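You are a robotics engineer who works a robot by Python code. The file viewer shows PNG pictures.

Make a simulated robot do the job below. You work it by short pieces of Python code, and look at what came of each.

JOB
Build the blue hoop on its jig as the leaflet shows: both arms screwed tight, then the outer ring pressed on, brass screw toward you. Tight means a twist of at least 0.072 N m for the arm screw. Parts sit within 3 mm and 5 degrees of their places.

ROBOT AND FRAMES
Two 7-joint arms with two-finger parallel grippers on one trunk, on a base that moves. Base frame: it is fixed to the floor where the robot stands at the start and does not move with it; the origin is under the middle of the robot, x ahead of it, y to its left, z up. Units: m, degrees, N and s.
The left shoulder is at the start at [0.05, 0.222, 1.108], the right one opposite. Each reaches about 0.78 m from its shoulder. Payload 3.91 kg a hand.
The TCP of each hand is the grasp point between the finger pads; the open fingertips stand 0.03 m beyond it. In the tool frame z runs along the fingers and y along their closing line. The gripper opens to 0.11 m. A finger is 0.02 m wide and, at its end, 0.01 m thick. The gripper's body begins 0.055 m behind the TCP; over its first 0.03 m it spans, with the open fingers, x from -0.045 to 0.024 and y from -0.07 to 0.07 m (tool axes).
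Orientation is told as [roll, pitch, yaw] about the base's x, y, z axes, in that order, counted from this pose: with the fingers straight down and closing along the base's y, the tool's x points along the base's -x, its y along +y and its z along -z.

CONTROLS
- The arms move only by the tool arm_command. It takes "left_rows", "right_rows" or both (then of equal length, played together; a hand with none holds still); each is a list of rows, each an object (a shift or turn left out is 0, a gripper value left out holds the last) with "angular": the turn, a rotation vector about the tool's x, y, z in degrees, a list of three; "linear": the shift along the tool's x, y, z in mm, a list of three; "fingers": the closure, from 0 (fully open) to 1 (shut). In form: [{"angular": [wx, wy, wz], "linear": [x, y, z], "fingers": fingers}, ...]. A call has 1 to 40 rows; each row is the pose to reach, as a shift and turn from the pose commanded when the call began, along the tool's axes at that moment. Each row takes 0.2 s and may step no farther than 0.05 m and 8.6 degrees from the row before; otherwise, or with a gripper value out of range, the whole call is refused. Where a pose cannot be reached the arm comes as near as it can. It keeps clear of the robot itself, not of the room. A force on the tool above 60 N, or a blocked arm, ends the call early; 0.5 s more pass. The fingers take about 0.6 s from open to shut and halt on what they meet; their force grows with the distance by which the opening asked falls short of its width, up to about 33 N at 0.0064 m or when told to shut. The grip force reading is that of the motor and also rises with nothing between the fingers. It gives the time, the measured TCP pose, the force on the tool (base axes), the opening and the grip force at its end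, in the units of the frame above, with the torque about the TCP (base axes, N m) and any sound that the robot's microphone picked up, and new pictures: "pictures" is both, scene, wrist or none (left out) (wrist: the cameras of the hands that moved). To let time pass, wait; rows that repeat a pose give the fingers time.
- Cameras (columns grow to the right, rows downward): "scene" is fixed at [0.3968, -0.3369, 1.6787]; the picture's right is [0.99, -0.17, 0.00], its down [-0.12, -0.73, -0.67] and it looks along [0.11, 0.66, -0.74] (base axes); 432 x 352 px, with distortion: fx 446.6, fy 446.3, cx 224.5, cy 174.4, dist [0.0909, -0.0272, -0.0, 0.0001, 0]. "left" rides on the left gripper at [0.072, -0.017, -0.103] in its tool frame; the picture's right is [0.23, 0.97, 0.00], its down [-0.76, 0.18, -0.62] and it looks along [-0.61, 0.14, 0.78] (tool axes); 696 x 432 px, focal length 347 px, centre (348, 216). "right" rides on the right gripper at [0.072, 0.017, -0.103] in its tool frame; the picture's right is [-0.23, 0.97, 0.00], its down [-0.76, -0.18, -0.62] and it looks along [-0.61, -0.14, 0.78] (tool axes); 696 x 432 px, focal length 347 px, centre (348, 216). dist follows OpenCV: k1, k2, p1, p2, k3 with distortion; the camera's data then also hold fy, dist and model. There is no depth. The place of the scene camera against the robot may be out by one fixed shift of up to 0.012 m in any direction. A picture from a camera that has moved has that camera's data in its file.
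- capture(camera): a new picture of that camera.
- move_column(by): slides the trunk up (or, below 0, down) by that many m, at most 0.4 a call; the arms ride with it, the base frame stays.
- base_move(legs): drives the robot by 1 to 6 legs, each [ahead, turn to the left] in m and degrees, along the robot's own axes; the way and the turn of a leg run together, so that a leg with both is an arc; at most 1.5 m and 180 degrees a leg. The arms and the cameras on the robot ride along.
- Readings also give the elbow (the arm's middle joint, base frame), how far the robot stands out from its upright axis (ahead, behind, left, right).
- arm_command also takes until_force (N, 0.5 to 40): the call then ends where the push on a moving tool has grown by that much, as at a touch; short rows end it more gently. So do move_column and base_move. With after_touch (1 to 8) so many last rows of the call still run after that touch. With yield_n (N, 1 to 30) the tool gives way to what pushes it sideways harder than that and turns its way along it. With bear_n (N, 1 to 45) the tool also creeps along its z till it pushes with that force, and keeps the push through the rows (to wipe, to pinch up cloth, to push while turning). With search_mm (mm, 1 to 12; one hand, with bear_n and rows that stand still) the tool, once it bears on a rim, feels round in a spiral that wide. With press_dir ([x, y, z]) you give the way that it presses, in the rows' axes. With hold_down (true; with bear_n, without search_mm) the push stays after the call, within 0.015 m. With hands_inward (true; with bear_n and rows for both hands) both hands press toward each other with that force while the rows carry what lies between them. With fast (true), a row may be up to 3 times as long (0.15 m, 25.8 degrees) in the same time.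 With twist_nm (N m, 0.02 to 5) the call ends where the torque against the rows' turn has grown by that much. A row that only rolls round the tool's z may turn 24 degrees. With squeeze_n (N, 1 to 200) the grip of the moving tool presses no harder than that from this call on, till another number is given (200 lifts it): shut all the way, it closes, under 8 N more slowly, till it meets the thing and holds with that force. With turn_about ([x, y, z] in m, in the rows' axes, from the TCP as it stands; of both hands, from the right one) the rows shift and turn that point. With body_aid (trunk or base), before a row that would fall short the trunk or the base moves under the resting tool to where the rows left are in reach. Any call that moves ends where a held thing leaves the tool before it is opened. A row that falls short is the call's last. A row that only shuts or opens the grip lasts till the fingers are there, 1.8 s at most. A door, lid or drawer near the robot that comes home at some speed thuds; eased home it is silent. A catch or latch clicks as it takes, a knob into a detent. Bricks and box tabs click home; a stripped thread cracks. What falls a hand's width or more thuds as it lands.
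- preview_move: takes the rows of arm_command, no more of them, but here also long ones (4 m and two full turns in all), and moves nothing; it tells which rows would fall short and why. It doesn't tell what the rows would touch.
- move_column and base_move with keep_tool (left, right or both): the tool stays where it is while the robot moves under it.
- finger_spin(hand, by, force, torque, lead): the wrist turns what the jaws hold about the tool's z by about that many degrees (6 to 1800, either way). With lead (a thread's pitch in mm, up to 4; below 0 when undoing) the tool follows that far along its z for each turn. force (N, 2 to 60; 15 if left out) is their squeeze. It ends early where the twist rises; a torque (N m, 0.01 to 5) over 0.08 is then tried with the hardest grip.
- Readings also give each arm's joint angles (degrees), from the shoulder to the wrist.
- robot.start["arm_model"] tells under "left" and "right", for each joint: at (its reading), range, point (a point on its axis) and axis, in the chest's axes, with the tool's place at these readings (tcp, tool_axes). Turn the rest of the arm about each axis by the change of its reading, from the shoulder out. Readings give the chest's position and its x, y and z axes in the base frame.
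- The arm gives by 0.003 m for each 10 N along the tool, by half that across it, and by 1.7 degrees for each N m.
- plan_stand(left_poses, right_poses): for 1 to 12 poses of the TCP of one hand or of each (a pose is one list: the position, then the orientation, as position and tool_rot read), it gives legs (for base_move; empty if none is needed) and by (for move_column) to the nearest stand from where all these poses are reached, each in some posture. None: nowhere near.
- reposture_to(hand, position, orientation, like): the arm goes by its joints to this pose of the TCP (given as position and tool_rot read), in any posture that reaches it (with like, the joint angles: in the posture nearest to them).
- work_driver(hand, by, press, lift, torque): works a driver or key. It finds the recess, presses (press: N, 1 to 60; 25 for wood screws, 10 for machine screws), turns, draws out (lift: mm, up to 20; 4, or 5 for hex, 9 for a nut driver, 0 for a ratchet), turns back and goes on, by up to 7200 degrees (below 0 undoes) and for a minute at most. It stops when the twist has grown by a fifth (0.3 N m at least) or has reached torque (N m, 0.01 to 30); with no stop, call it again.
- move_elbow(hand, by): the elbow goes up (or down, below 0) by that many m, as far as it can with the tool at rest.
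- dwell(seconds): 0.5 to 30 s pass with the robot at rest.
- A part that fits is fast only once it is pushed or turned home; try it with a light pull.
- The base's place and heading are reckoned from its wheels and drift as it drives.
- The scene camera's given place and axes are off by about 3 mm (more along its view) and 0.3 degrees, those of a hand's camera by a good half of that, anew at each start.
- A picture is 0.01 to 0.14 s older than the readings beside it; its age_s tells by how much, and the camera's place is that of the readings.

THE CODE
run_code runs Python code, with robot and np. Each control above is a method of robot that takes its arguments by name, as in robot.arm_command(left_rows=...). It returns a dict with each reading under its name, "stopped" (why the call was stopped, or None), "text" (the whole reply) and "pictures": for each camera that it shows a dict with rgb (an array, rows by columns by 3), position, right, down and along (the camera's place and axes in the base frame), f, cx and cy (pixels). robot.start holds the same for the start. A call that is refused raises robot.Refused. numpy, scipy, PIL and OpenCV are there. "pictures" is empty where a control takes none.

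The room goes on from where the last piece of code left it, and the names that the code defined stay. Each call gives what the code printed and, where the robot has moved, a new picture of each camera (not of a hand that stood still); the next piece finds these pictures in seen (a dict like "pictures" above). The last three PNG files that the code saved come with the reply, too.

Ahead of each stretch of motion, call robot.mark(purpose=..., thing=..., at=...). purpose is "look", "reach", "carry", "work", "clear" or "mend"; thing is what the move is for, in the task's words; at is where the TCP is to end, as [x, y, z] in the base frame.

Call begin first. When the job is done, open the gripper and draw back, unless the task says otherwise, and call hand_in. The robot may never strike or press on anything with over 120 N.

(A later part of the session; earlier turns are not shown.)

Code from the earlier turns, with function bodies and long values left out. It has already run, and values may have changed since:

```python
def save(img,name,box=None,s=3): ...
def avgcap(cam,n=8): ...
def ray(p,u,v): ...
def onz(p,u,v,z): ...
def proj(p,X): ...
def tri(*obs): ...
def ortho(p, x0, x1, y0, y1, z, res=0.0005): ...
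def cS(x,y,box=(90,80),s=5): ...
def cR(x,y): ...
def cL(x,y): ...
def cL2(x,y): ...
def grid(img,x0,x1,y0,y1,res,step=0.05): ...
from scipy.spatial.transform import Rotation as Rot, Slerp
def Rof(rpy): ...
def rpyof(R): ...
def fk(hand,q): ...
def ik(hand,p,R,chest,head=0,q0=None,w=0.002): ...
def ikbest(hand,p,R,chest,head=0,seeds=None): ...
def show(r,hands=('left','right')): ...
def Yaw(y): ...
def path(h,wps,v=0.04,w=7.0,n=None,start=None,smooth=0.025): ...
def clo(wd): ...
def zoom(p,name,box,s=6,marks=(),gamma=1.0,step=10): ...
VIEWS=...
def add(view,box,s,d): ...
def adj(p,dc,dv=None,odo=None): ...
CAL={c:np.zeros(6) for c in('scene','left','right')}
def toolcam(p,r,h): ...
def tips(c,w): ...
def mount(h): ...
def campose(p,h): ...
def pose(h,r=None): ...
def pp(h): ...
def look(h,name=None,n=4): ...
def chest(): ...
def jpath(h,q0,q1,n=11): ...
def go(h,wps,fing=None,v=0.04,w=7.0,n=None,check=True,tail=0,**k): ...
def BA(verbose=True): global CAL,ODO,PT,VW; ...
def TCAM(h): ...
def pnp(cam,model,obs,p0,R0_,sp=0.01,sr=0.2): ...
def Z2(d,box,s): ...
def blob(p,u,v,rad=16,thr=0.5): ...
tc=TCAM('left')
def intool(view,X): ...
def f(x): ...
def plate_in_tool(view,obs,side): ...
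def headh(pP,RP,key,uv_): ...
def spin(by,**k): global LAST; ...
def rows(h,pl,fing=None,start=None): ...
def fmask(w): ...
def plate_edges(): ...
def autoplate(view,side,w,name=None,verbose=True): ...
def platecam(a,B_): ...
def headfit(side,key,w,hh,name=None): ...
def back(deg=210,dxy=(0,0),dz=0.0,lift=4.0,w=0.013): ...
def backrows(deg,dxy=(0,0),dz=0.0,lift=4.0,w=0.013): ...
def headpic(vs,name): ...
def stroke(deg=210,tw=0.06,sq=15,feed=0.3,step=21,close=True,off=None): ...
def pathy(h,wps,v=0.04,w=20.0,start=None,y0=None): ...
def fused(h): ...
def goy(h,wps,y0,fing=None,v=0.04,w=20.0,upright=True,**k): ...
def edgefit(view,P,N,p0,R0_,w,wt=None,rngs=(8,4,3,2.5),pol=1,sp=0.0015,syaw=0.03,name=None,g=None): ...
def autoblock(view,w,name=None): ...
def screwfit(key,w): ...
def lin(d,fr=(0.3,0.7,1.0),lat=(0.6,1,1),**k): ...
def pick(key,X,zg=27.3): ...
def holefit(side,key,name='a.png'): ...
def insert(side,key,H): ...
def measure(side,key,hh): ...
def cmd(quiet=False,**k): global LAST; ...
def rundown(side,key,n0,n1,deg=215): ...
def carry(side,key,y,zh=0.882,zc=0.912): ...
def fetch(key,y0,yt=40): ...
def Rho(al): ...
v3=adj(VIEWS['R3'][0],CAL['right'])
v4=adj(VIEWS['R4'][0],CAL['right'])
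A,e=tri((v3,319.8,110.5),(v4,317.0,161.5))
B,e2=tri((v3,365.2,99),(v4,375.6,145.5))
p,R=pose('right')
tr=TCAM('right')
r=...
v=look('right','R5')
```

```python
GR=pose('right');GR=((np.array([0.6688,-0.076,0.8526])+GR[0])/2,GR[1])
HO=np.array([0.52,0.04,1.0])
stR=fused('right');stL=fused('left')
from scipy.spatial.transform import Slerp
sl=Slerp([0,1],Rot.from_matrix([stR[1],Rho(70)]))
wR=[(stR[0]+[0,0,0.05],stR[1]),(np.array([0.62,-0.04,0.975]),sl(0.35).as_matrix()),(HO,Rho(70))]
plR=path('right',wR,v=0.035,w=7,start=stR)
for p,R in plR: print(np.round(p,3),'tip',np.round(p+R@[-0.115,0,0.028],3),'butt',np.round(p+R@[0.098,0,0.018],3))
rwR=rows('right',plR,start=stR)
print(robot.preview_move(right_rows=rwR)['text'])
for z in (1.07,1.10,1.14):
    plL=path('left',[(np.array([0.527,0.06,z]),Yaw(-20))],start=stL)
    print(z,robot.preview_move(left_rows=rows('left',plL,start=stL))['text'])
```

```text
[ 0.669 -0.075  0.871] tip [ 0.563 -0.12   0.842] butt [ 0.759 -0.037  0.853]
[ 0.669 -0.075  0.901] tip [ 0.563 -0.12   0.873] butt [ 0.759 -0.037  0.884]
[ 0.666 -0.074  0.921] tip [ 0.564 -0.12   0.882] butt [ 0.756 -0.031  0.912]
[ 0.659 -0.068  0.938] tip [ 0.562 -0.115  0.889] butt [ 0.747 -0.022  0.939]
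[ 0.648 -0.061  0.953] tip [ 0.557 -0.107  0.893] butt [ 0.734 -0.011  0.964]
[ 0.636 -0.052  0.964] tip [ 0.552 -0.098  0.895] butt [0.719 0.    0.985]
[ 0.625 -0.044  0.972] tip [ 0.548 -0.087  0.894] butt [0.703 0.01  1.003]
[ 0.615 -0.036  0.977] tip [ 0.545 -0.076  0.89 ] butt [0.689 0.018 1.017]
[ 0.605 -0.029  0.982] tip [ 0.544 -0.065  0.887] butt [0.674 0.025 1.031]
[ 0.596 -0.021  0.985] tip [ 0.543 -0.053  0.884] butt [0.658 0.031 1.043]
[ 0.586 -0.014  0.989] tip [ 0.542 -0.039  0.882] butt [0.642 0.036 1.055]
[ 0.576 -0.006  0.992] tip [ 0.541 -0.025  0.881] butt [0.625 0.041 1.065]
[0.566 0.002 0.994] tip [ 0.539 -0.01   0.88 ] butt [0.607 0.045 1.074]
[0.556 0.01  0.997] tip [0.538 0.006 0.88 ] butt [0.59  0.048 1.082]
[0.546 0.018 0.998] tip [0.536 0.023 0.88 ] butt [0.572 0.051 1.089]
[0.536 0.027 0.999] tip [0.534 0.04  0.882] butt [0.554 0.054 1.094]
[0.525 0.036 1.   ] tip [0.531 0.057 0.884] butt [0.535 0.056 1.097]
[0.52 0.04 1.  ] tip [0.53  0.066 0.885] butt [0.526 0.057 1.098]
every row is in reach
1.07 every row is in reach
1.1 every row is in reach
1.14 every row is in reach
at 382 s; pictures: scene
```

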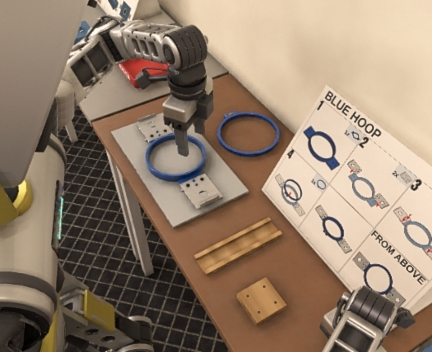

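```python
RH=Rho(70)@Rot.from_rotvec([0,np.radians(-2.3),0]).as_matrix()
print('driver dir in base',RH@np.array([-0.213,0,0.0085])/0.213, Rho(70)@np.array([-0.213,0,0.0085])/0.213)
if abs((RH@np.array([-0.213,0,0.0085]))[1])>0.005: RH=Rho(70)@Rot.from_rotvec([0,np.radians(2.3),0]).as_matrix()
print('driver dir in base',RH@np.array([-0.213,0,0.0085])/0.213)
wR[-1]=(HO,RH)
plR=path('right',wR,v=0.035,w=7,start=stR);rwR=rows('right',plR,start=stR)
butt=HO+RH@[0.098,0,0.018]
PL=np.array([butt[0],butt[1],1.155])
plL=path('left',[(np.array([0.49,0.2,1.14]),Yaw(-27)),(PL,Yaw(-20))],start=stL,n=len(plR))
rwL=rows('left',plL,clo(0.065),start=stL)
t=robot.preview_move(left_rows=rwL,right_rows=rwR)['text'];print(t)
if 'every row' in t:
    robot.mark(purpose="carry",thing="screwdriver, to the hand-over",at=[float(x) for x in HO])
    r=cmd(left_rows=rwL,right_rows=rwR)
    pp('left');pp('right')
```

```text
driver dir in base [-0.0001 -0.0002 -1.0008] [ 0.0136  0.0375 -1.    ]
driver dir in base [-0.0001 -0.0002 -1.0008]
every row is in reach
t 386.1 stopped None
left p [0.5288, 0.0604, 1.1527] rot [-0.1, 0.1, -19.8] F [-0.2, 0.6, 0.1] T [0.0, -0.01, 0.02] w 0.0651 gf 0.1 q [112.6, 9.9, -84.6, 85.5, 111.9, -100.4, 57.7]
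right p [0.5209, 0.0418, 1.0012] rot [-3.2, 87.5, -113.4] F [0.0, -0.3, -0.6] T [0.02, -0.01, -0.03] w 0.0265 gf 33.5 q [67.0, 58.4, -99.0, 123.5, -111.2, -14.0, -5.2]
left pose [0.5297 0.0596 1.1533] [ -0.07   0.01 -19.75]
right pose [0.5205 0.0417 1.0003] [  -2.38   87.57 -112.52]
at 386 s; pictures: scene, right, left
```

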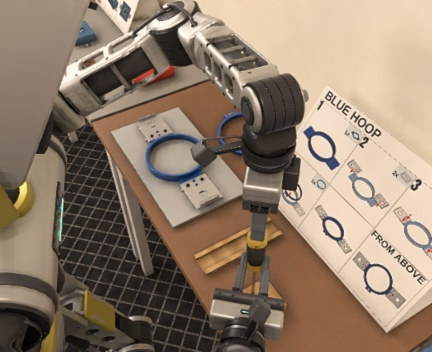

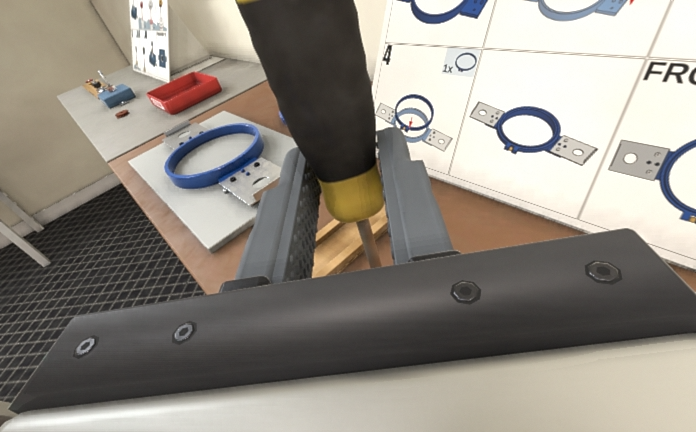

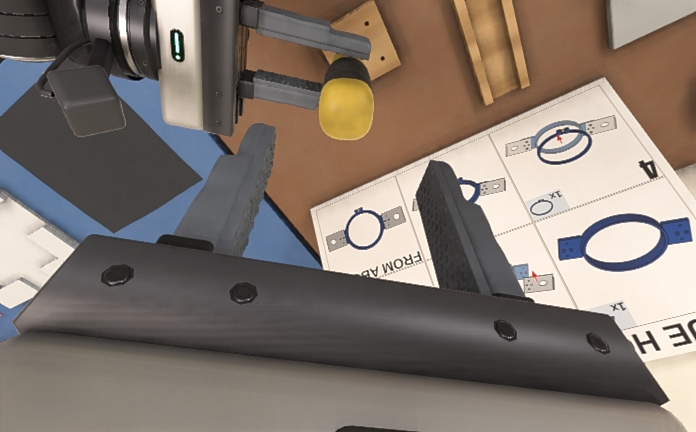

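```python
vl=look('left','L31');vr=look('right','R6');vs=adj(avgcap('scene',4),CAL['scene'])
zoom(vl,'a.png',(270,20,430,180),6,gamma=0.7);zoom(vs,'b.png',(210,180,310,320),7,gamma=0.7);zoom(vr,'c.png',(370,30,696,240),4)
print(proj(vl,butt),proj(vs,butt))
```

```text
[351.4263 132.4876] [258.5336 227.0771]
at 386 s; pictures: a.png, b.png, c.png
```

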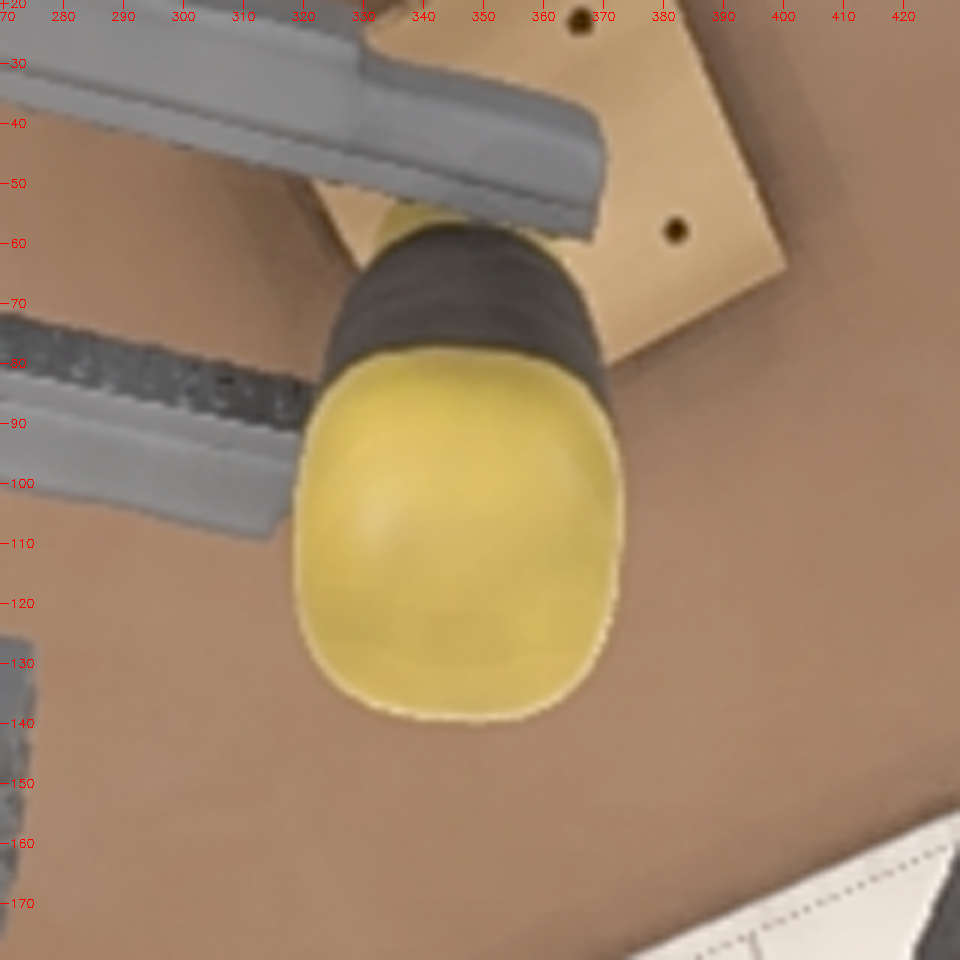

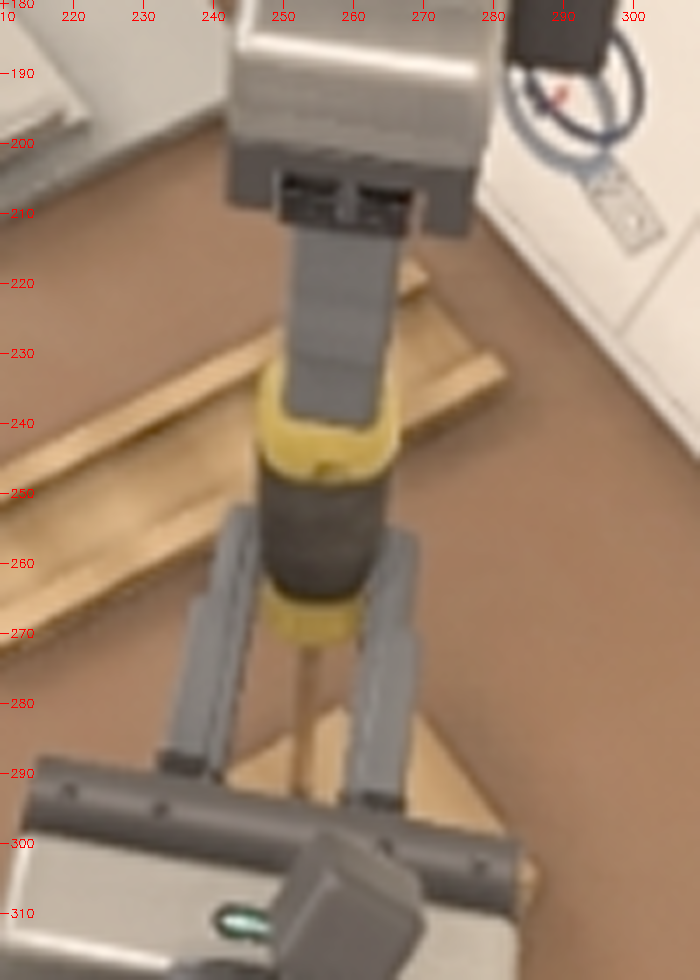

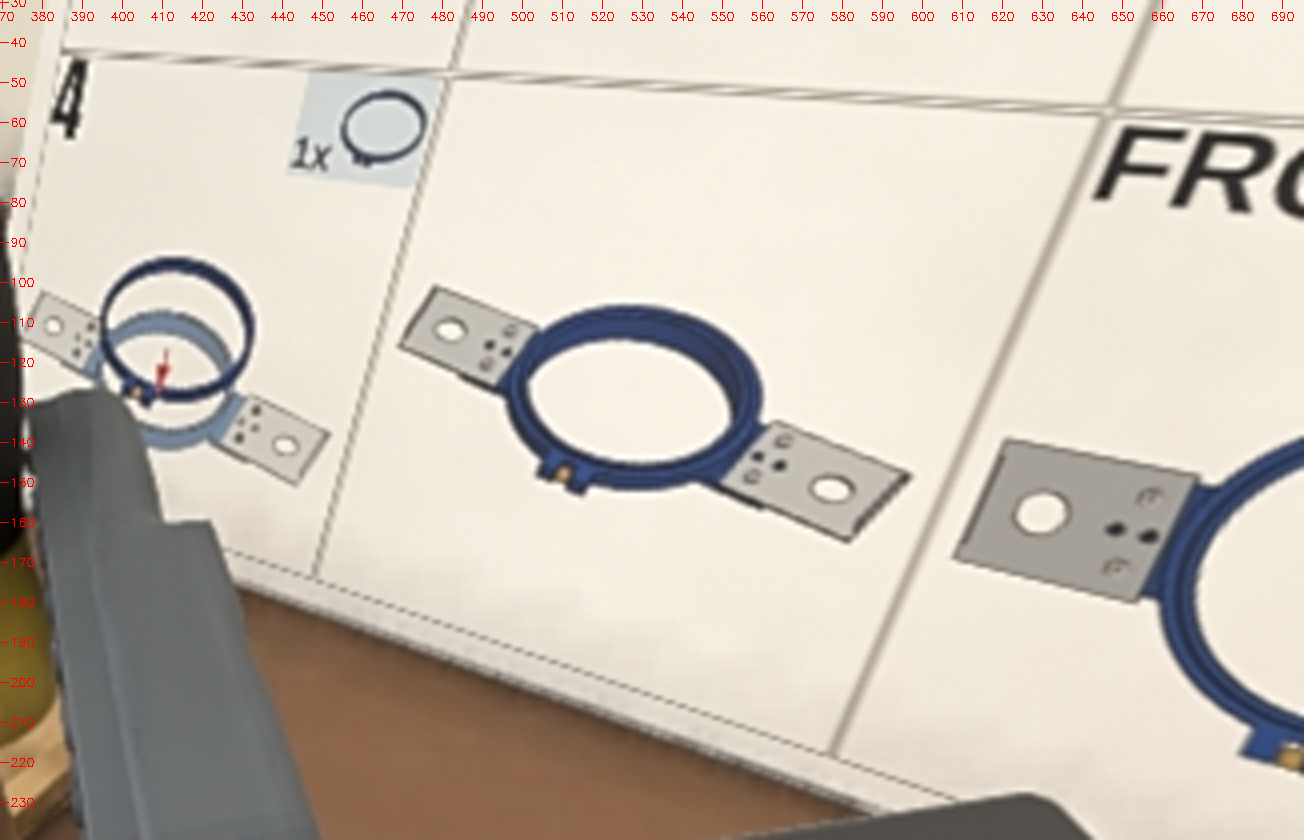

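```python
pl_,Rl_=fused('left');pr_,Rr_=fused('right')
# right fingertip corners in the left view
for nm,(u,v_),X in [('upper finger tip inner/top',(368,59),[0.0095,-0.0133,0.03]),('u2',(368,59),[0.0095,0.0133,0.03])]:
    print(nm,proj(vl,pr_+Rr_@X),(u,v_))
marks=[]
for sy in(-1,1):
  for X in ([0.0095,sy*0.0133,0.03],[0.0095,sy*0.0233,0.03],[-0.0095,sy*0.0133,0.03],[0.0095,sy*0.0133,-0.03]):
    marks.append(proj(vl,pr_+Rr_@X))
for xx in np.arange(-0.02,0.11,0.02):
    marks.append(proj(vl,pr_+Rr_@[xx,0,0.022-0.04*xx]))
zoom(vl,'a.png',(240,0,430,180),6,marks=marks,gamma=0.7)
marks=[proj(vs,pr_+Rr_@[xx,0,0.022-0.04*xx]) for xx in np.arange(-0.12,0.11,0.02)]
for sy in(-1,1):
  for X in ([0.0095,sy*0.0133,0.03],[0.0095,sy*0.0233,0.03]):
    marks.append(proj(vs,pr_+Rr_@X))
for sx in(-1,1): marks.append(proj(vs,pl_+Rl_@[sx*0.0095,-0.0425,0.03]))
zoom(vs,'b.png',(210,180,310,320),7,marks=marks,gamma=0.7)
marks=[proj(TCAM('right'),np.array([xx,0,0.022-0.04*xx])) for xx in np.arange(-0.12,0.11,0.02)]
zoom(vr,'c.png',(200,0,450,280),4,marks=marks,gamma=0.7)
```

```text
upper finger tip inner/top [370.0867  61.1985] (368, 59)
u2 [360.1654  99.2114] (368, 59)
at 386 s; pictures: a.png, b.png, c.png
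```

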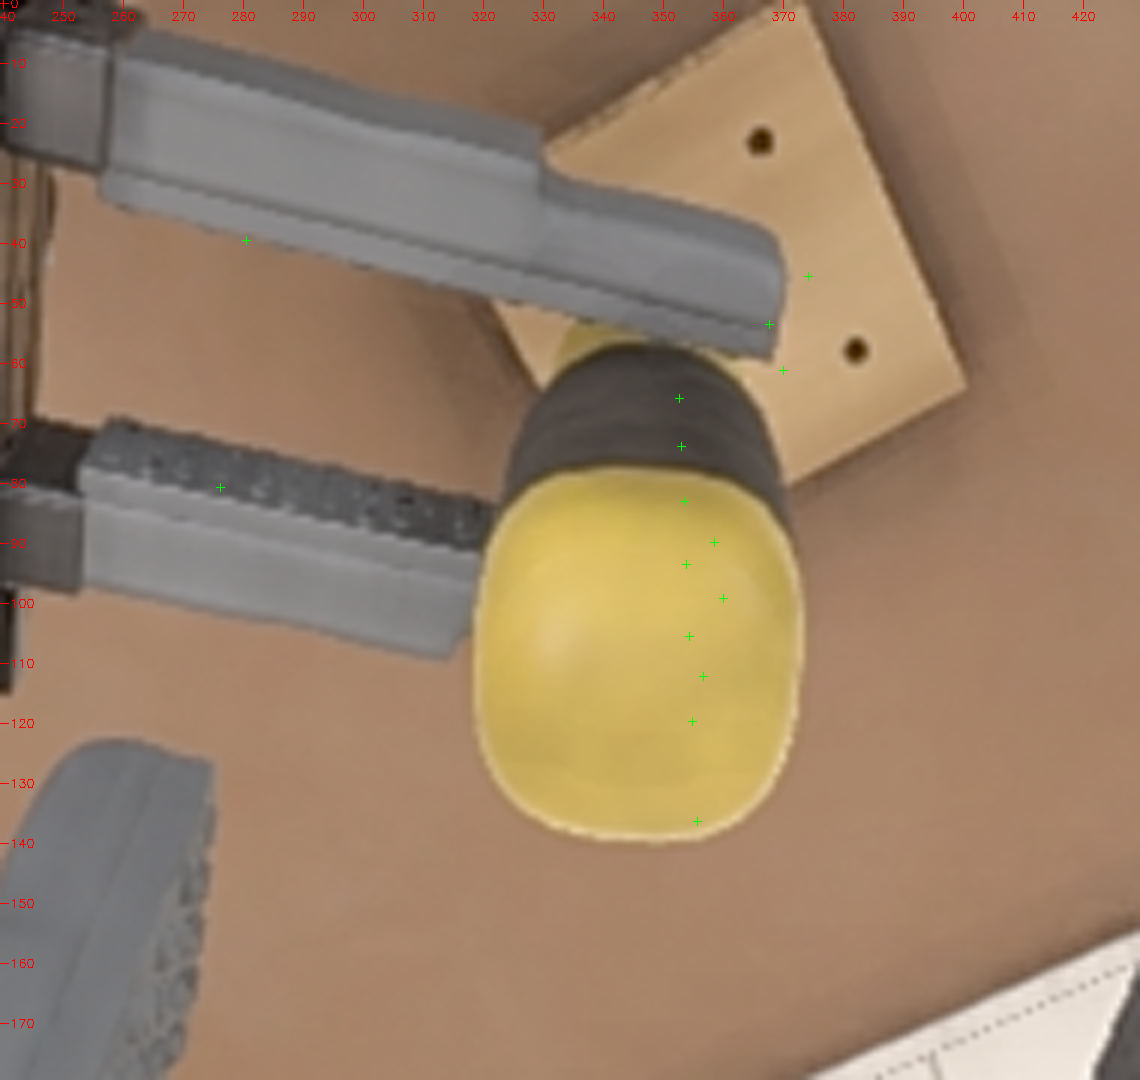

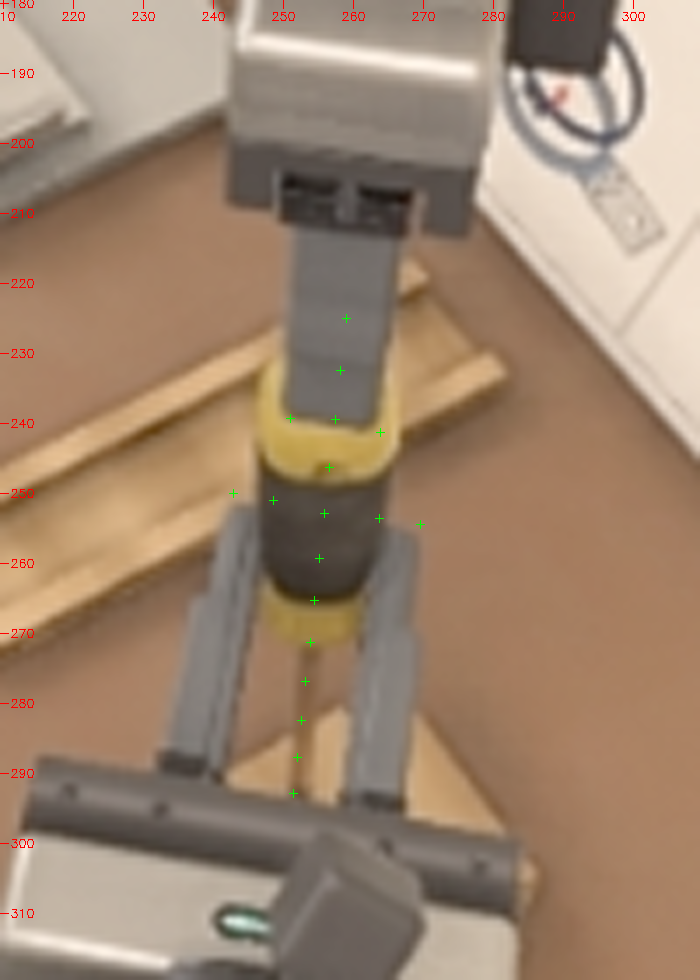

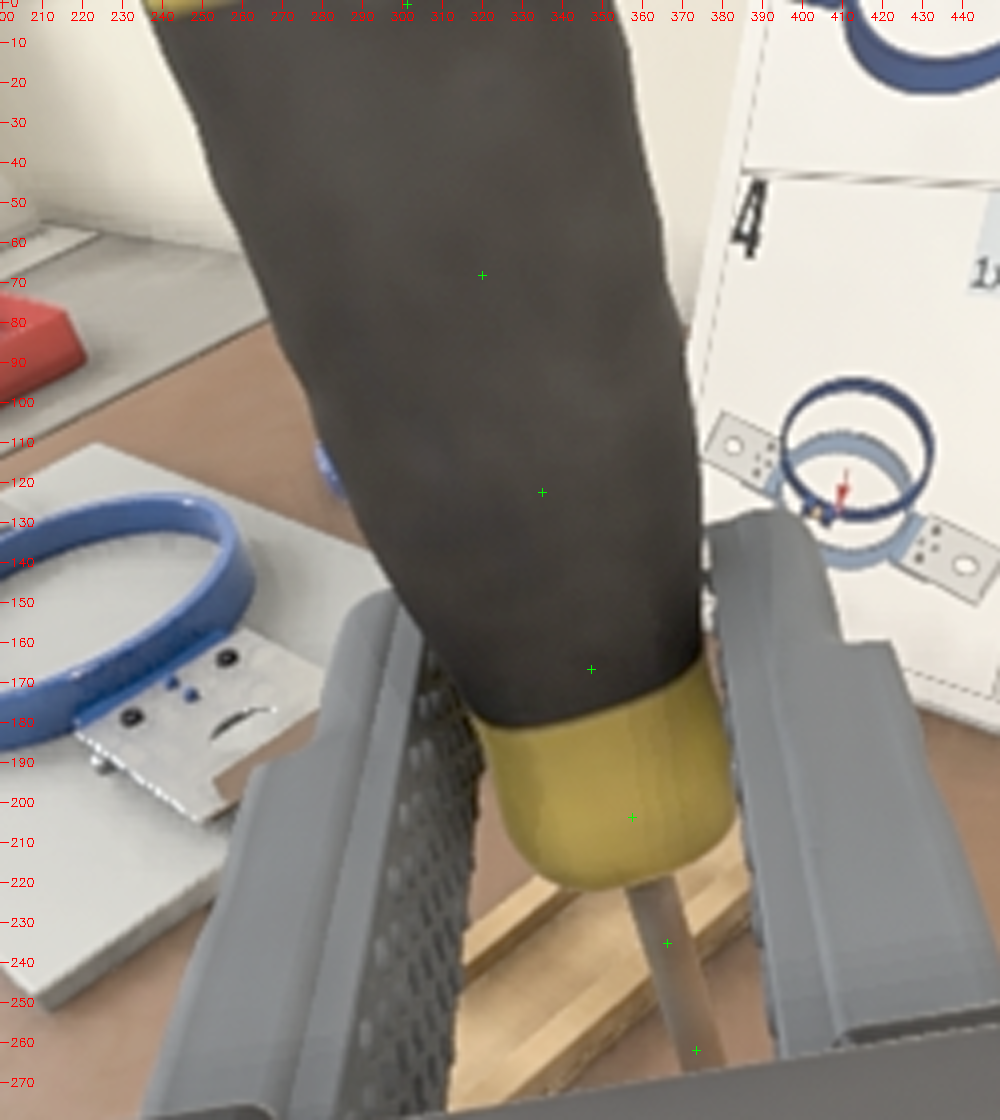

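```python
tcl=tc
vl_t=tc
for (u,v_) in [(346.0,108),(347.0,70)]:
    o,d=ray(tc,u,v_);X=o+d*(0.0015-o[0])/d[0];print(X*1000)
o,d=ray(tc,346.0,108);X=o+d*(0.0015-o[0])/d[0]
tgt=pl_+Rl_@[X[0],X[1],0];tgt[2]=1.058
print(tgt)
robot.mark(purpose="reach",thing="screwdriver handle",at=[float(x) for x in tgt])
r=go('left',[(tgt+[0,0,0.05],Yaw(-20)),(tgt,Yaw(-20))],v=0.022,pictures='none')
vl=look('left','L32');vr=look('right','R7');vs=adj(avgcap('scene',4),CAL['scene'])
pl_,Rl_=fused('left')
zoom(vl,'a.png',(230,20,480,300),4,gamma=0.7,marks=[proj(tc,[0,0,z]) for z in np.arange(-0.03,0.19,0.02)]);zoom(vs,'b.png',(210,200,310,320),8,gamma=0.7);zoom(vr,'c.png',(200,0,450,280),4,gamma=0.7)
```

```text
[ 1.5    -2.4561 88.5897]
[  1.5     -2.0502 162.2113]
[0.527  0.0582 1.058 ]
t 387.8 stopped None
left p [0.525, 0.0602, 1.0598] rot [-0.1, 0.0, -19.8] F [0.1, 0.0, 0.1] T [-0.03, 0.0, 0.01] w 0.0651 gf 0.1 q [104.4, 11.8, -91.0, 94.5, 104.2, -90.8, 61.6]
left pose [0.5246 0.0593 1.0625] [ -0.1   -0.02 -19.79]
   err mm [-2.4  1.1  4.5] deg [-0.1   0.01  0.21]
at 388 s; pictures: scene, left, a.png, b.png, c.png
```

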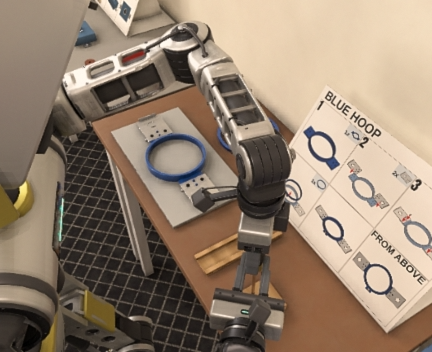

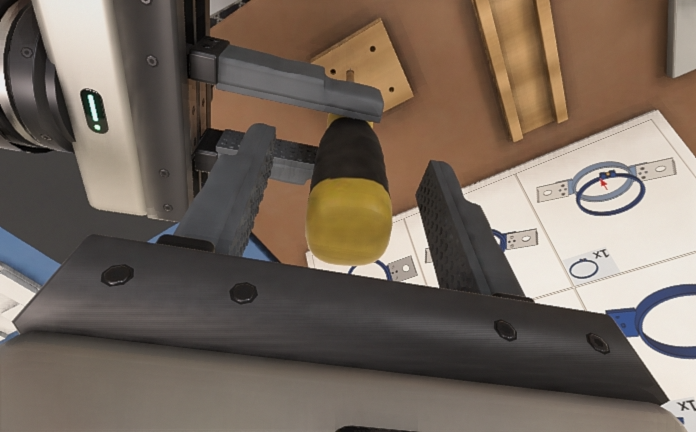

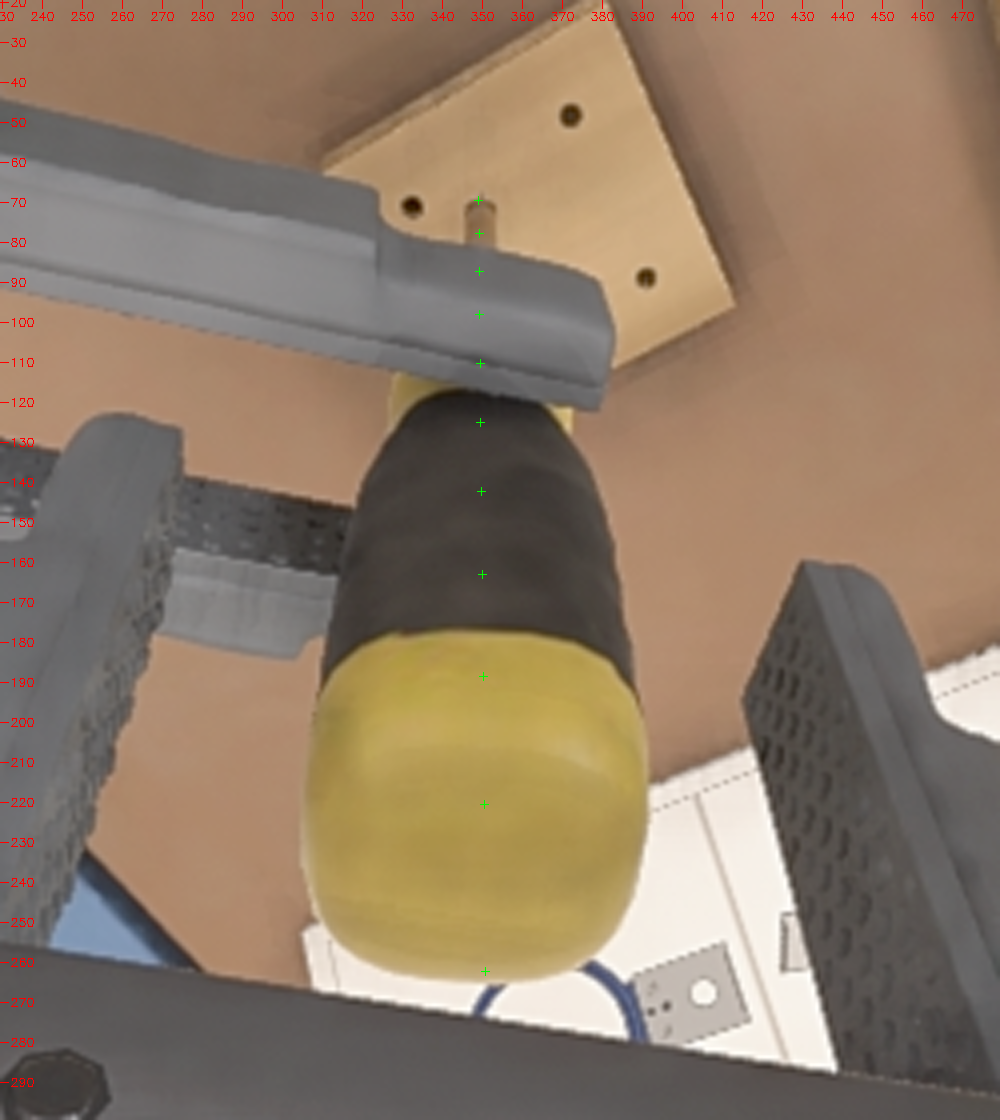

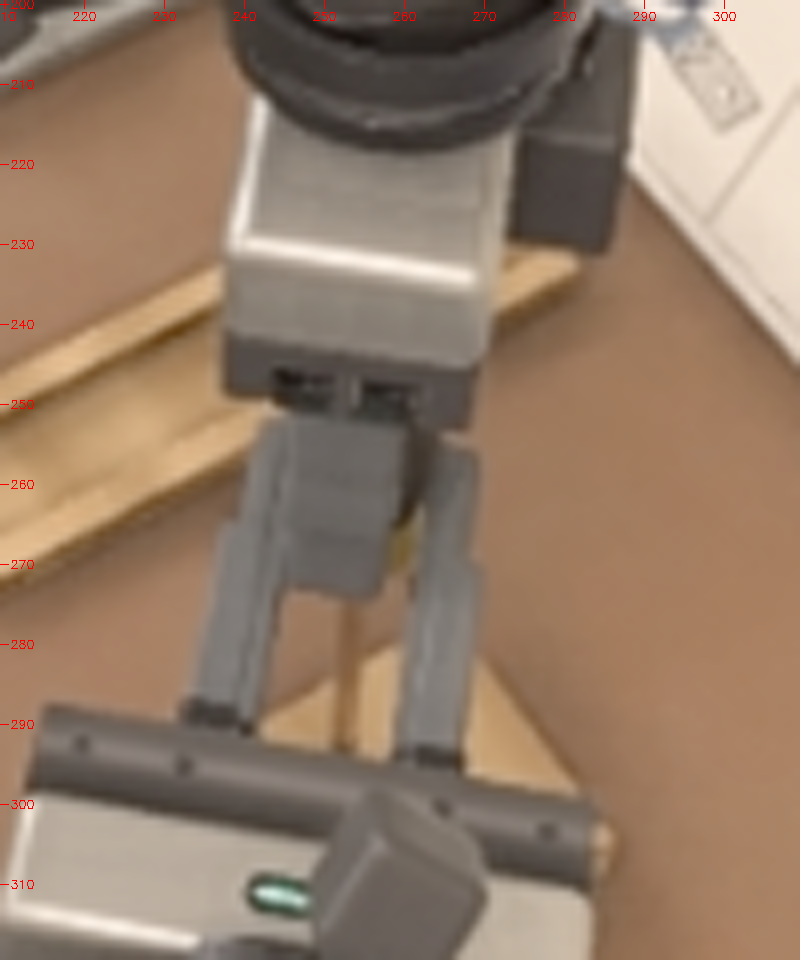

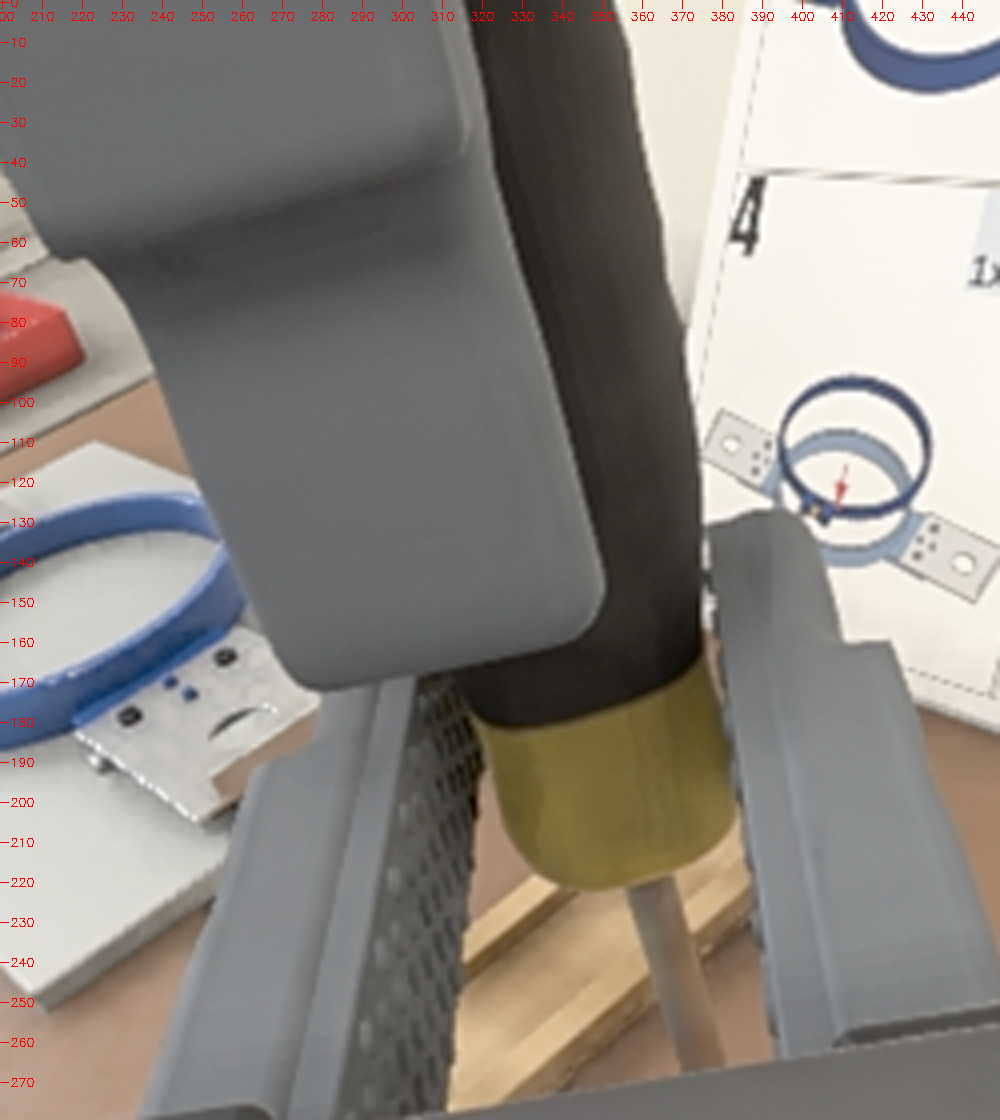

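```python
tr=TCAM('right')
pr_,Rr_=fused('right')
print('left tcp in right frame',Rr_.T@(pl_-pr_)*1000, 'left x axis',Rr_.T@Rl_[:,0])
for zz in (-0.022,-0.025,-0.028):
    out=[]
    for u,v_ in [(248,113),(339.5,103),(262,152),(349,138)]:
        o,d=ray(tr,u,v_);out.append((o+d*(zz-o[2])/d[2])*1000)
    print(zz,np.round(out,1).tolist())
# handle silhouette
for (a,b) in [((236.5,0),(353,0)),((260,58),(365.5,58)),((278,100),(372.5,100)),((318,178),(375.6,163))]:
    for zz in (0.017,):
        o,d=ray(tr,*a);A=(o+d*(zz-o[2])/d[2])*1000
        o,d=ray(tr,*b);B=(o+d*(zz-o[2])/d[2])*1000
        print(np.round(A,1),np.round(B,1),'mid y',(A[1]+B[1])/2)
o,d=ray(tr,373.7,260);print('shaft',(o+d*(0.021-o[2])/d[2])*1000)
```

```text
left tcp in right frame [61.2463 -2.715  15.8339] left x axis [-0.003  -1.     -0.0067]
-0.022 [[45.0, -13.5, -22.0], [42.5, 8.0, -22.0], [34.7, -14.2, -22.0], [33.4, 8.2, -22.0]]
-0.025 [[46.0, -12.4, -25.0], [43.5, 8.4, -25.0], [36.0, -13.0, -25.0], [34.8, 8.5, -25.0]]
-0.028 [[47.0, -11.3, -28.0], [44.6, 8.7, -28.0], [37.4, -11.9, -28.0], [36.2, 8.8, -28.0]]
[ 64.7 -18.   17. ] [57. 15. 17.] mid y -1.4658749661979922
[ 48.3 -17.4  17. ] [40.6 15.5 17. ] mid y -0.9464700426227779
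[ 34.1 -16.5  17. ] [26.7 15.1 17. ] mid y -0.6809902592835169
[  0.6 -12.   17. ] [ 2.1 11.8 17. ] mid y -0.09975049776966838
shaft [-54.8526   0.7282  21.    ]
at 388 s; pictures: none, as the robot has not moved
```

```python
r=cmd(left_rows=[{'linear':[-1.5,0,1.5],'fingers':clo(0.056)},{'linear':[-2.0,-0.3,2.5],'fingers':clo(0.046)}])
vl=look('left','L33');vr=look('right','R8');pl_,Rl_=fused('left')
print('left tcp in right frame',Rr_.T@(pl_-pr_)*1000)
zoom(vl,'a.png',(230,20,480,300),4,gamma=0.7,marks=[proj(tc,[0,0,z]) for z in np.arange(-0.03,0.19,0.02)])
mk=[proj(tr,Rr_.T@(pl_+Rl_@[sx*0.0105,-0.033,zz]-pr_)) for sx in(-1,1) for zz in(0.01,0.025)]
zoom(vr,'c.png',(200,0,450,280),4,gamma=0.7,marks=mk)
```

```text
t 388.5 stopped None
left p [0.5268, 0.0579, 1.0583] rot [-0.1, 0.1, -19.8] F [0.6, 0.4, 0.6] T [0.0, 0.01, 0.04] w 0.0461 gf 0.0 q [104.0, 11.6, -91.2, 94.1, 103.9, -90.5, 61.4]
left tcp in right frame [58.3381  0.3605 15.2851]
at 389 s; pictures: scene, left, a.png, c.png
```

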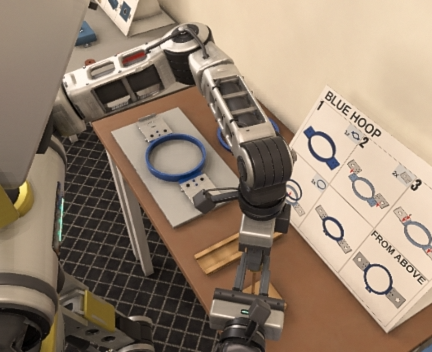

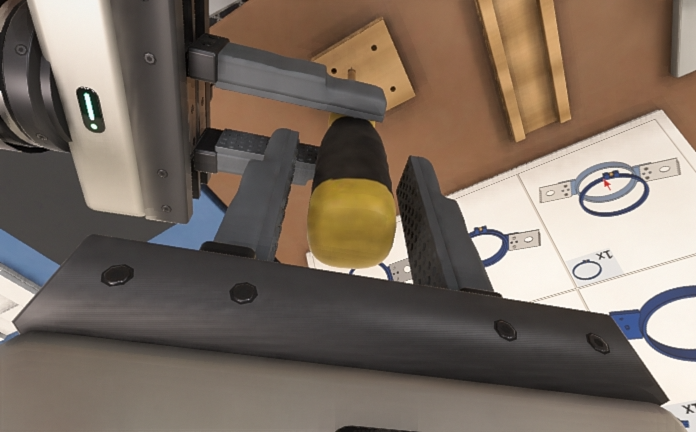

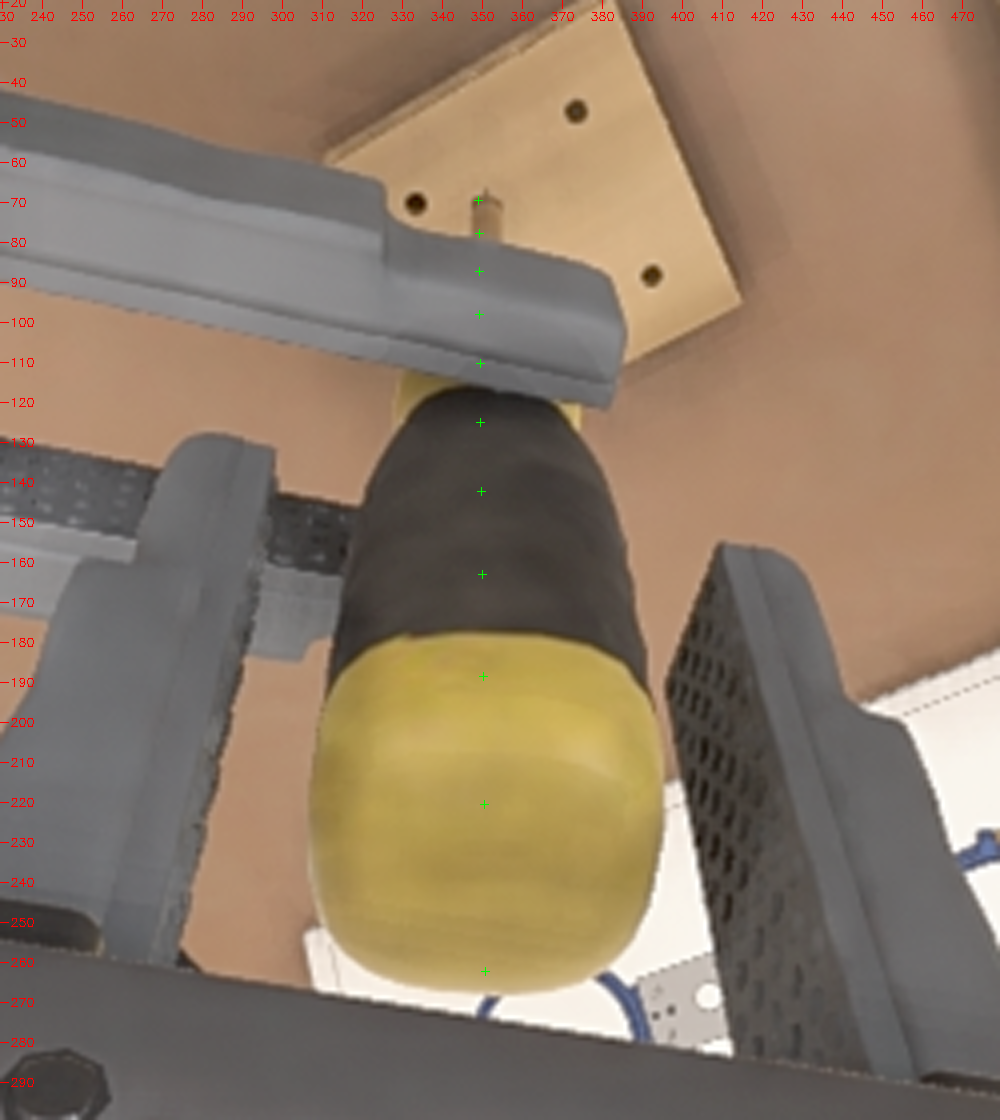

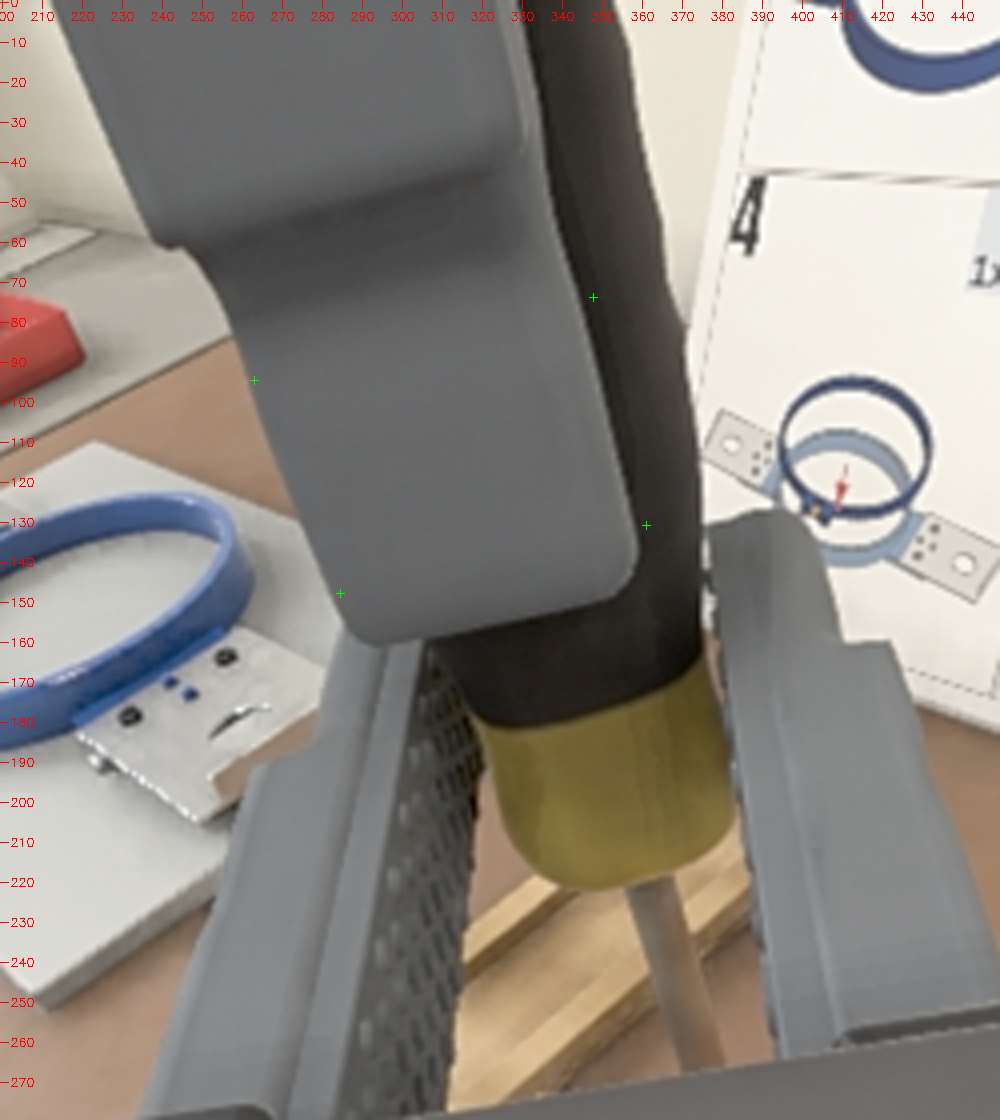

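```python
r=cmd(left_rows=[{'fingers':1.0}],squeeze_n=200)
if r['left_grip_force']>25 if 'left_grip_force' in r else True:
    print([k for k in r.keys()])
HOL=fused('left');HOR=fused('right')
```

```text
t 389.1 stopped None
left p [0.5269, 0.0575, 1.0582] rot [0.0, 0.1, -19.8] F [-1.0, 1.6, 0.2] T [0.09, 0.01, -0.03] w 0.0289 gf 33.1 q [104.0, 11.4, -91.3, 93.9, 103.9, -90.6, 61.4]
['stopped', 'text', 't', 'left_position', 'left_tool_rot', 'left_force', 'left_mean force', 'left_wrist_torque', 'left_width', 'left_gripper_force', 'left_joint angles', 'left_elbow', 'right_position', 'right_tool_rot', 'right_force', 'right_mean force', 'right_wrist_torque', 'right_width', 'right_gripper_force', 'right_joint angles', 'right_elbow', "left joints allow a turn about the tool's z of", 'trunk travel left (down, up)', 'robot x, y, heading', 'stands out', 'chest position', 'chest axes', 'pictures']
at 389 s; pictures: scene, left
```

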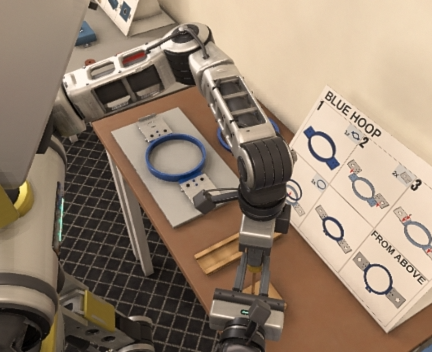

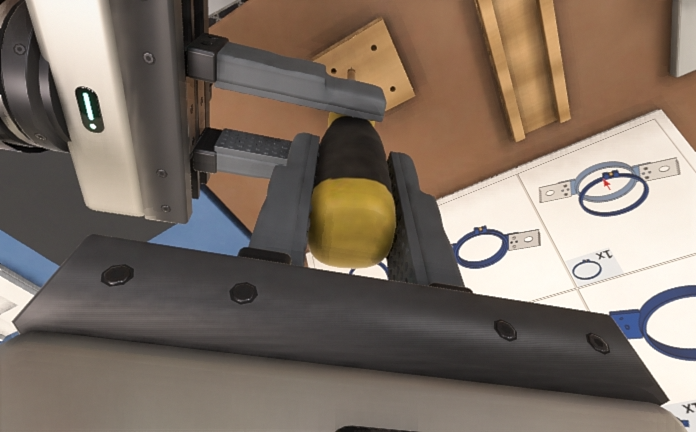

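```python
robot.mark(purpose="clear",thing="screwdriver (right hand lets go)",at=[float(x) for x in HOR[0]])
r=cmd(right_rows=[{'fingers':clo(0.06)}]);show(r,['left'])
vl=look('left','L34');vr=look('right','R9');vs=adj(avgcap('scene',4),CAL['scene'])
zoom(vl,'a.png',(280,40,420,200),6,gamma=0.7,marks=[proj(tc,[0,0,z]) for z in np.arange(-0.03,0.19,0.02)])
zoom(vr,'c.png',(200,0,450,280),4,gamma=0.7)
```

```text
t 389.7 stopped None
right p [0.5207, 0.0406, 1.0012] rot [-4.6, 87.5, -114.8] F [0.0, -1.4, -0.3] T [0.01, 0.02, 0.02] w 0.0598 gf 0.1 q [67.0, 58.5, -99.1, 123.5, -111.3, -14.1, -5.0]
t 389.7 stopped None
left p [0.5268, 0.0574, 1.0579] rot [-0.1, 0.1, -19.8] F [-0.5, 0.9, -0.3] T [0.02, 0.01, -0.02] w 0.0289 gf 33.2 q [104.0, 11.5, -91.3, 94.0, 103.8, -90.5, 61.4]
at 390 s; pictures: scene, right, a.png, c.png
```

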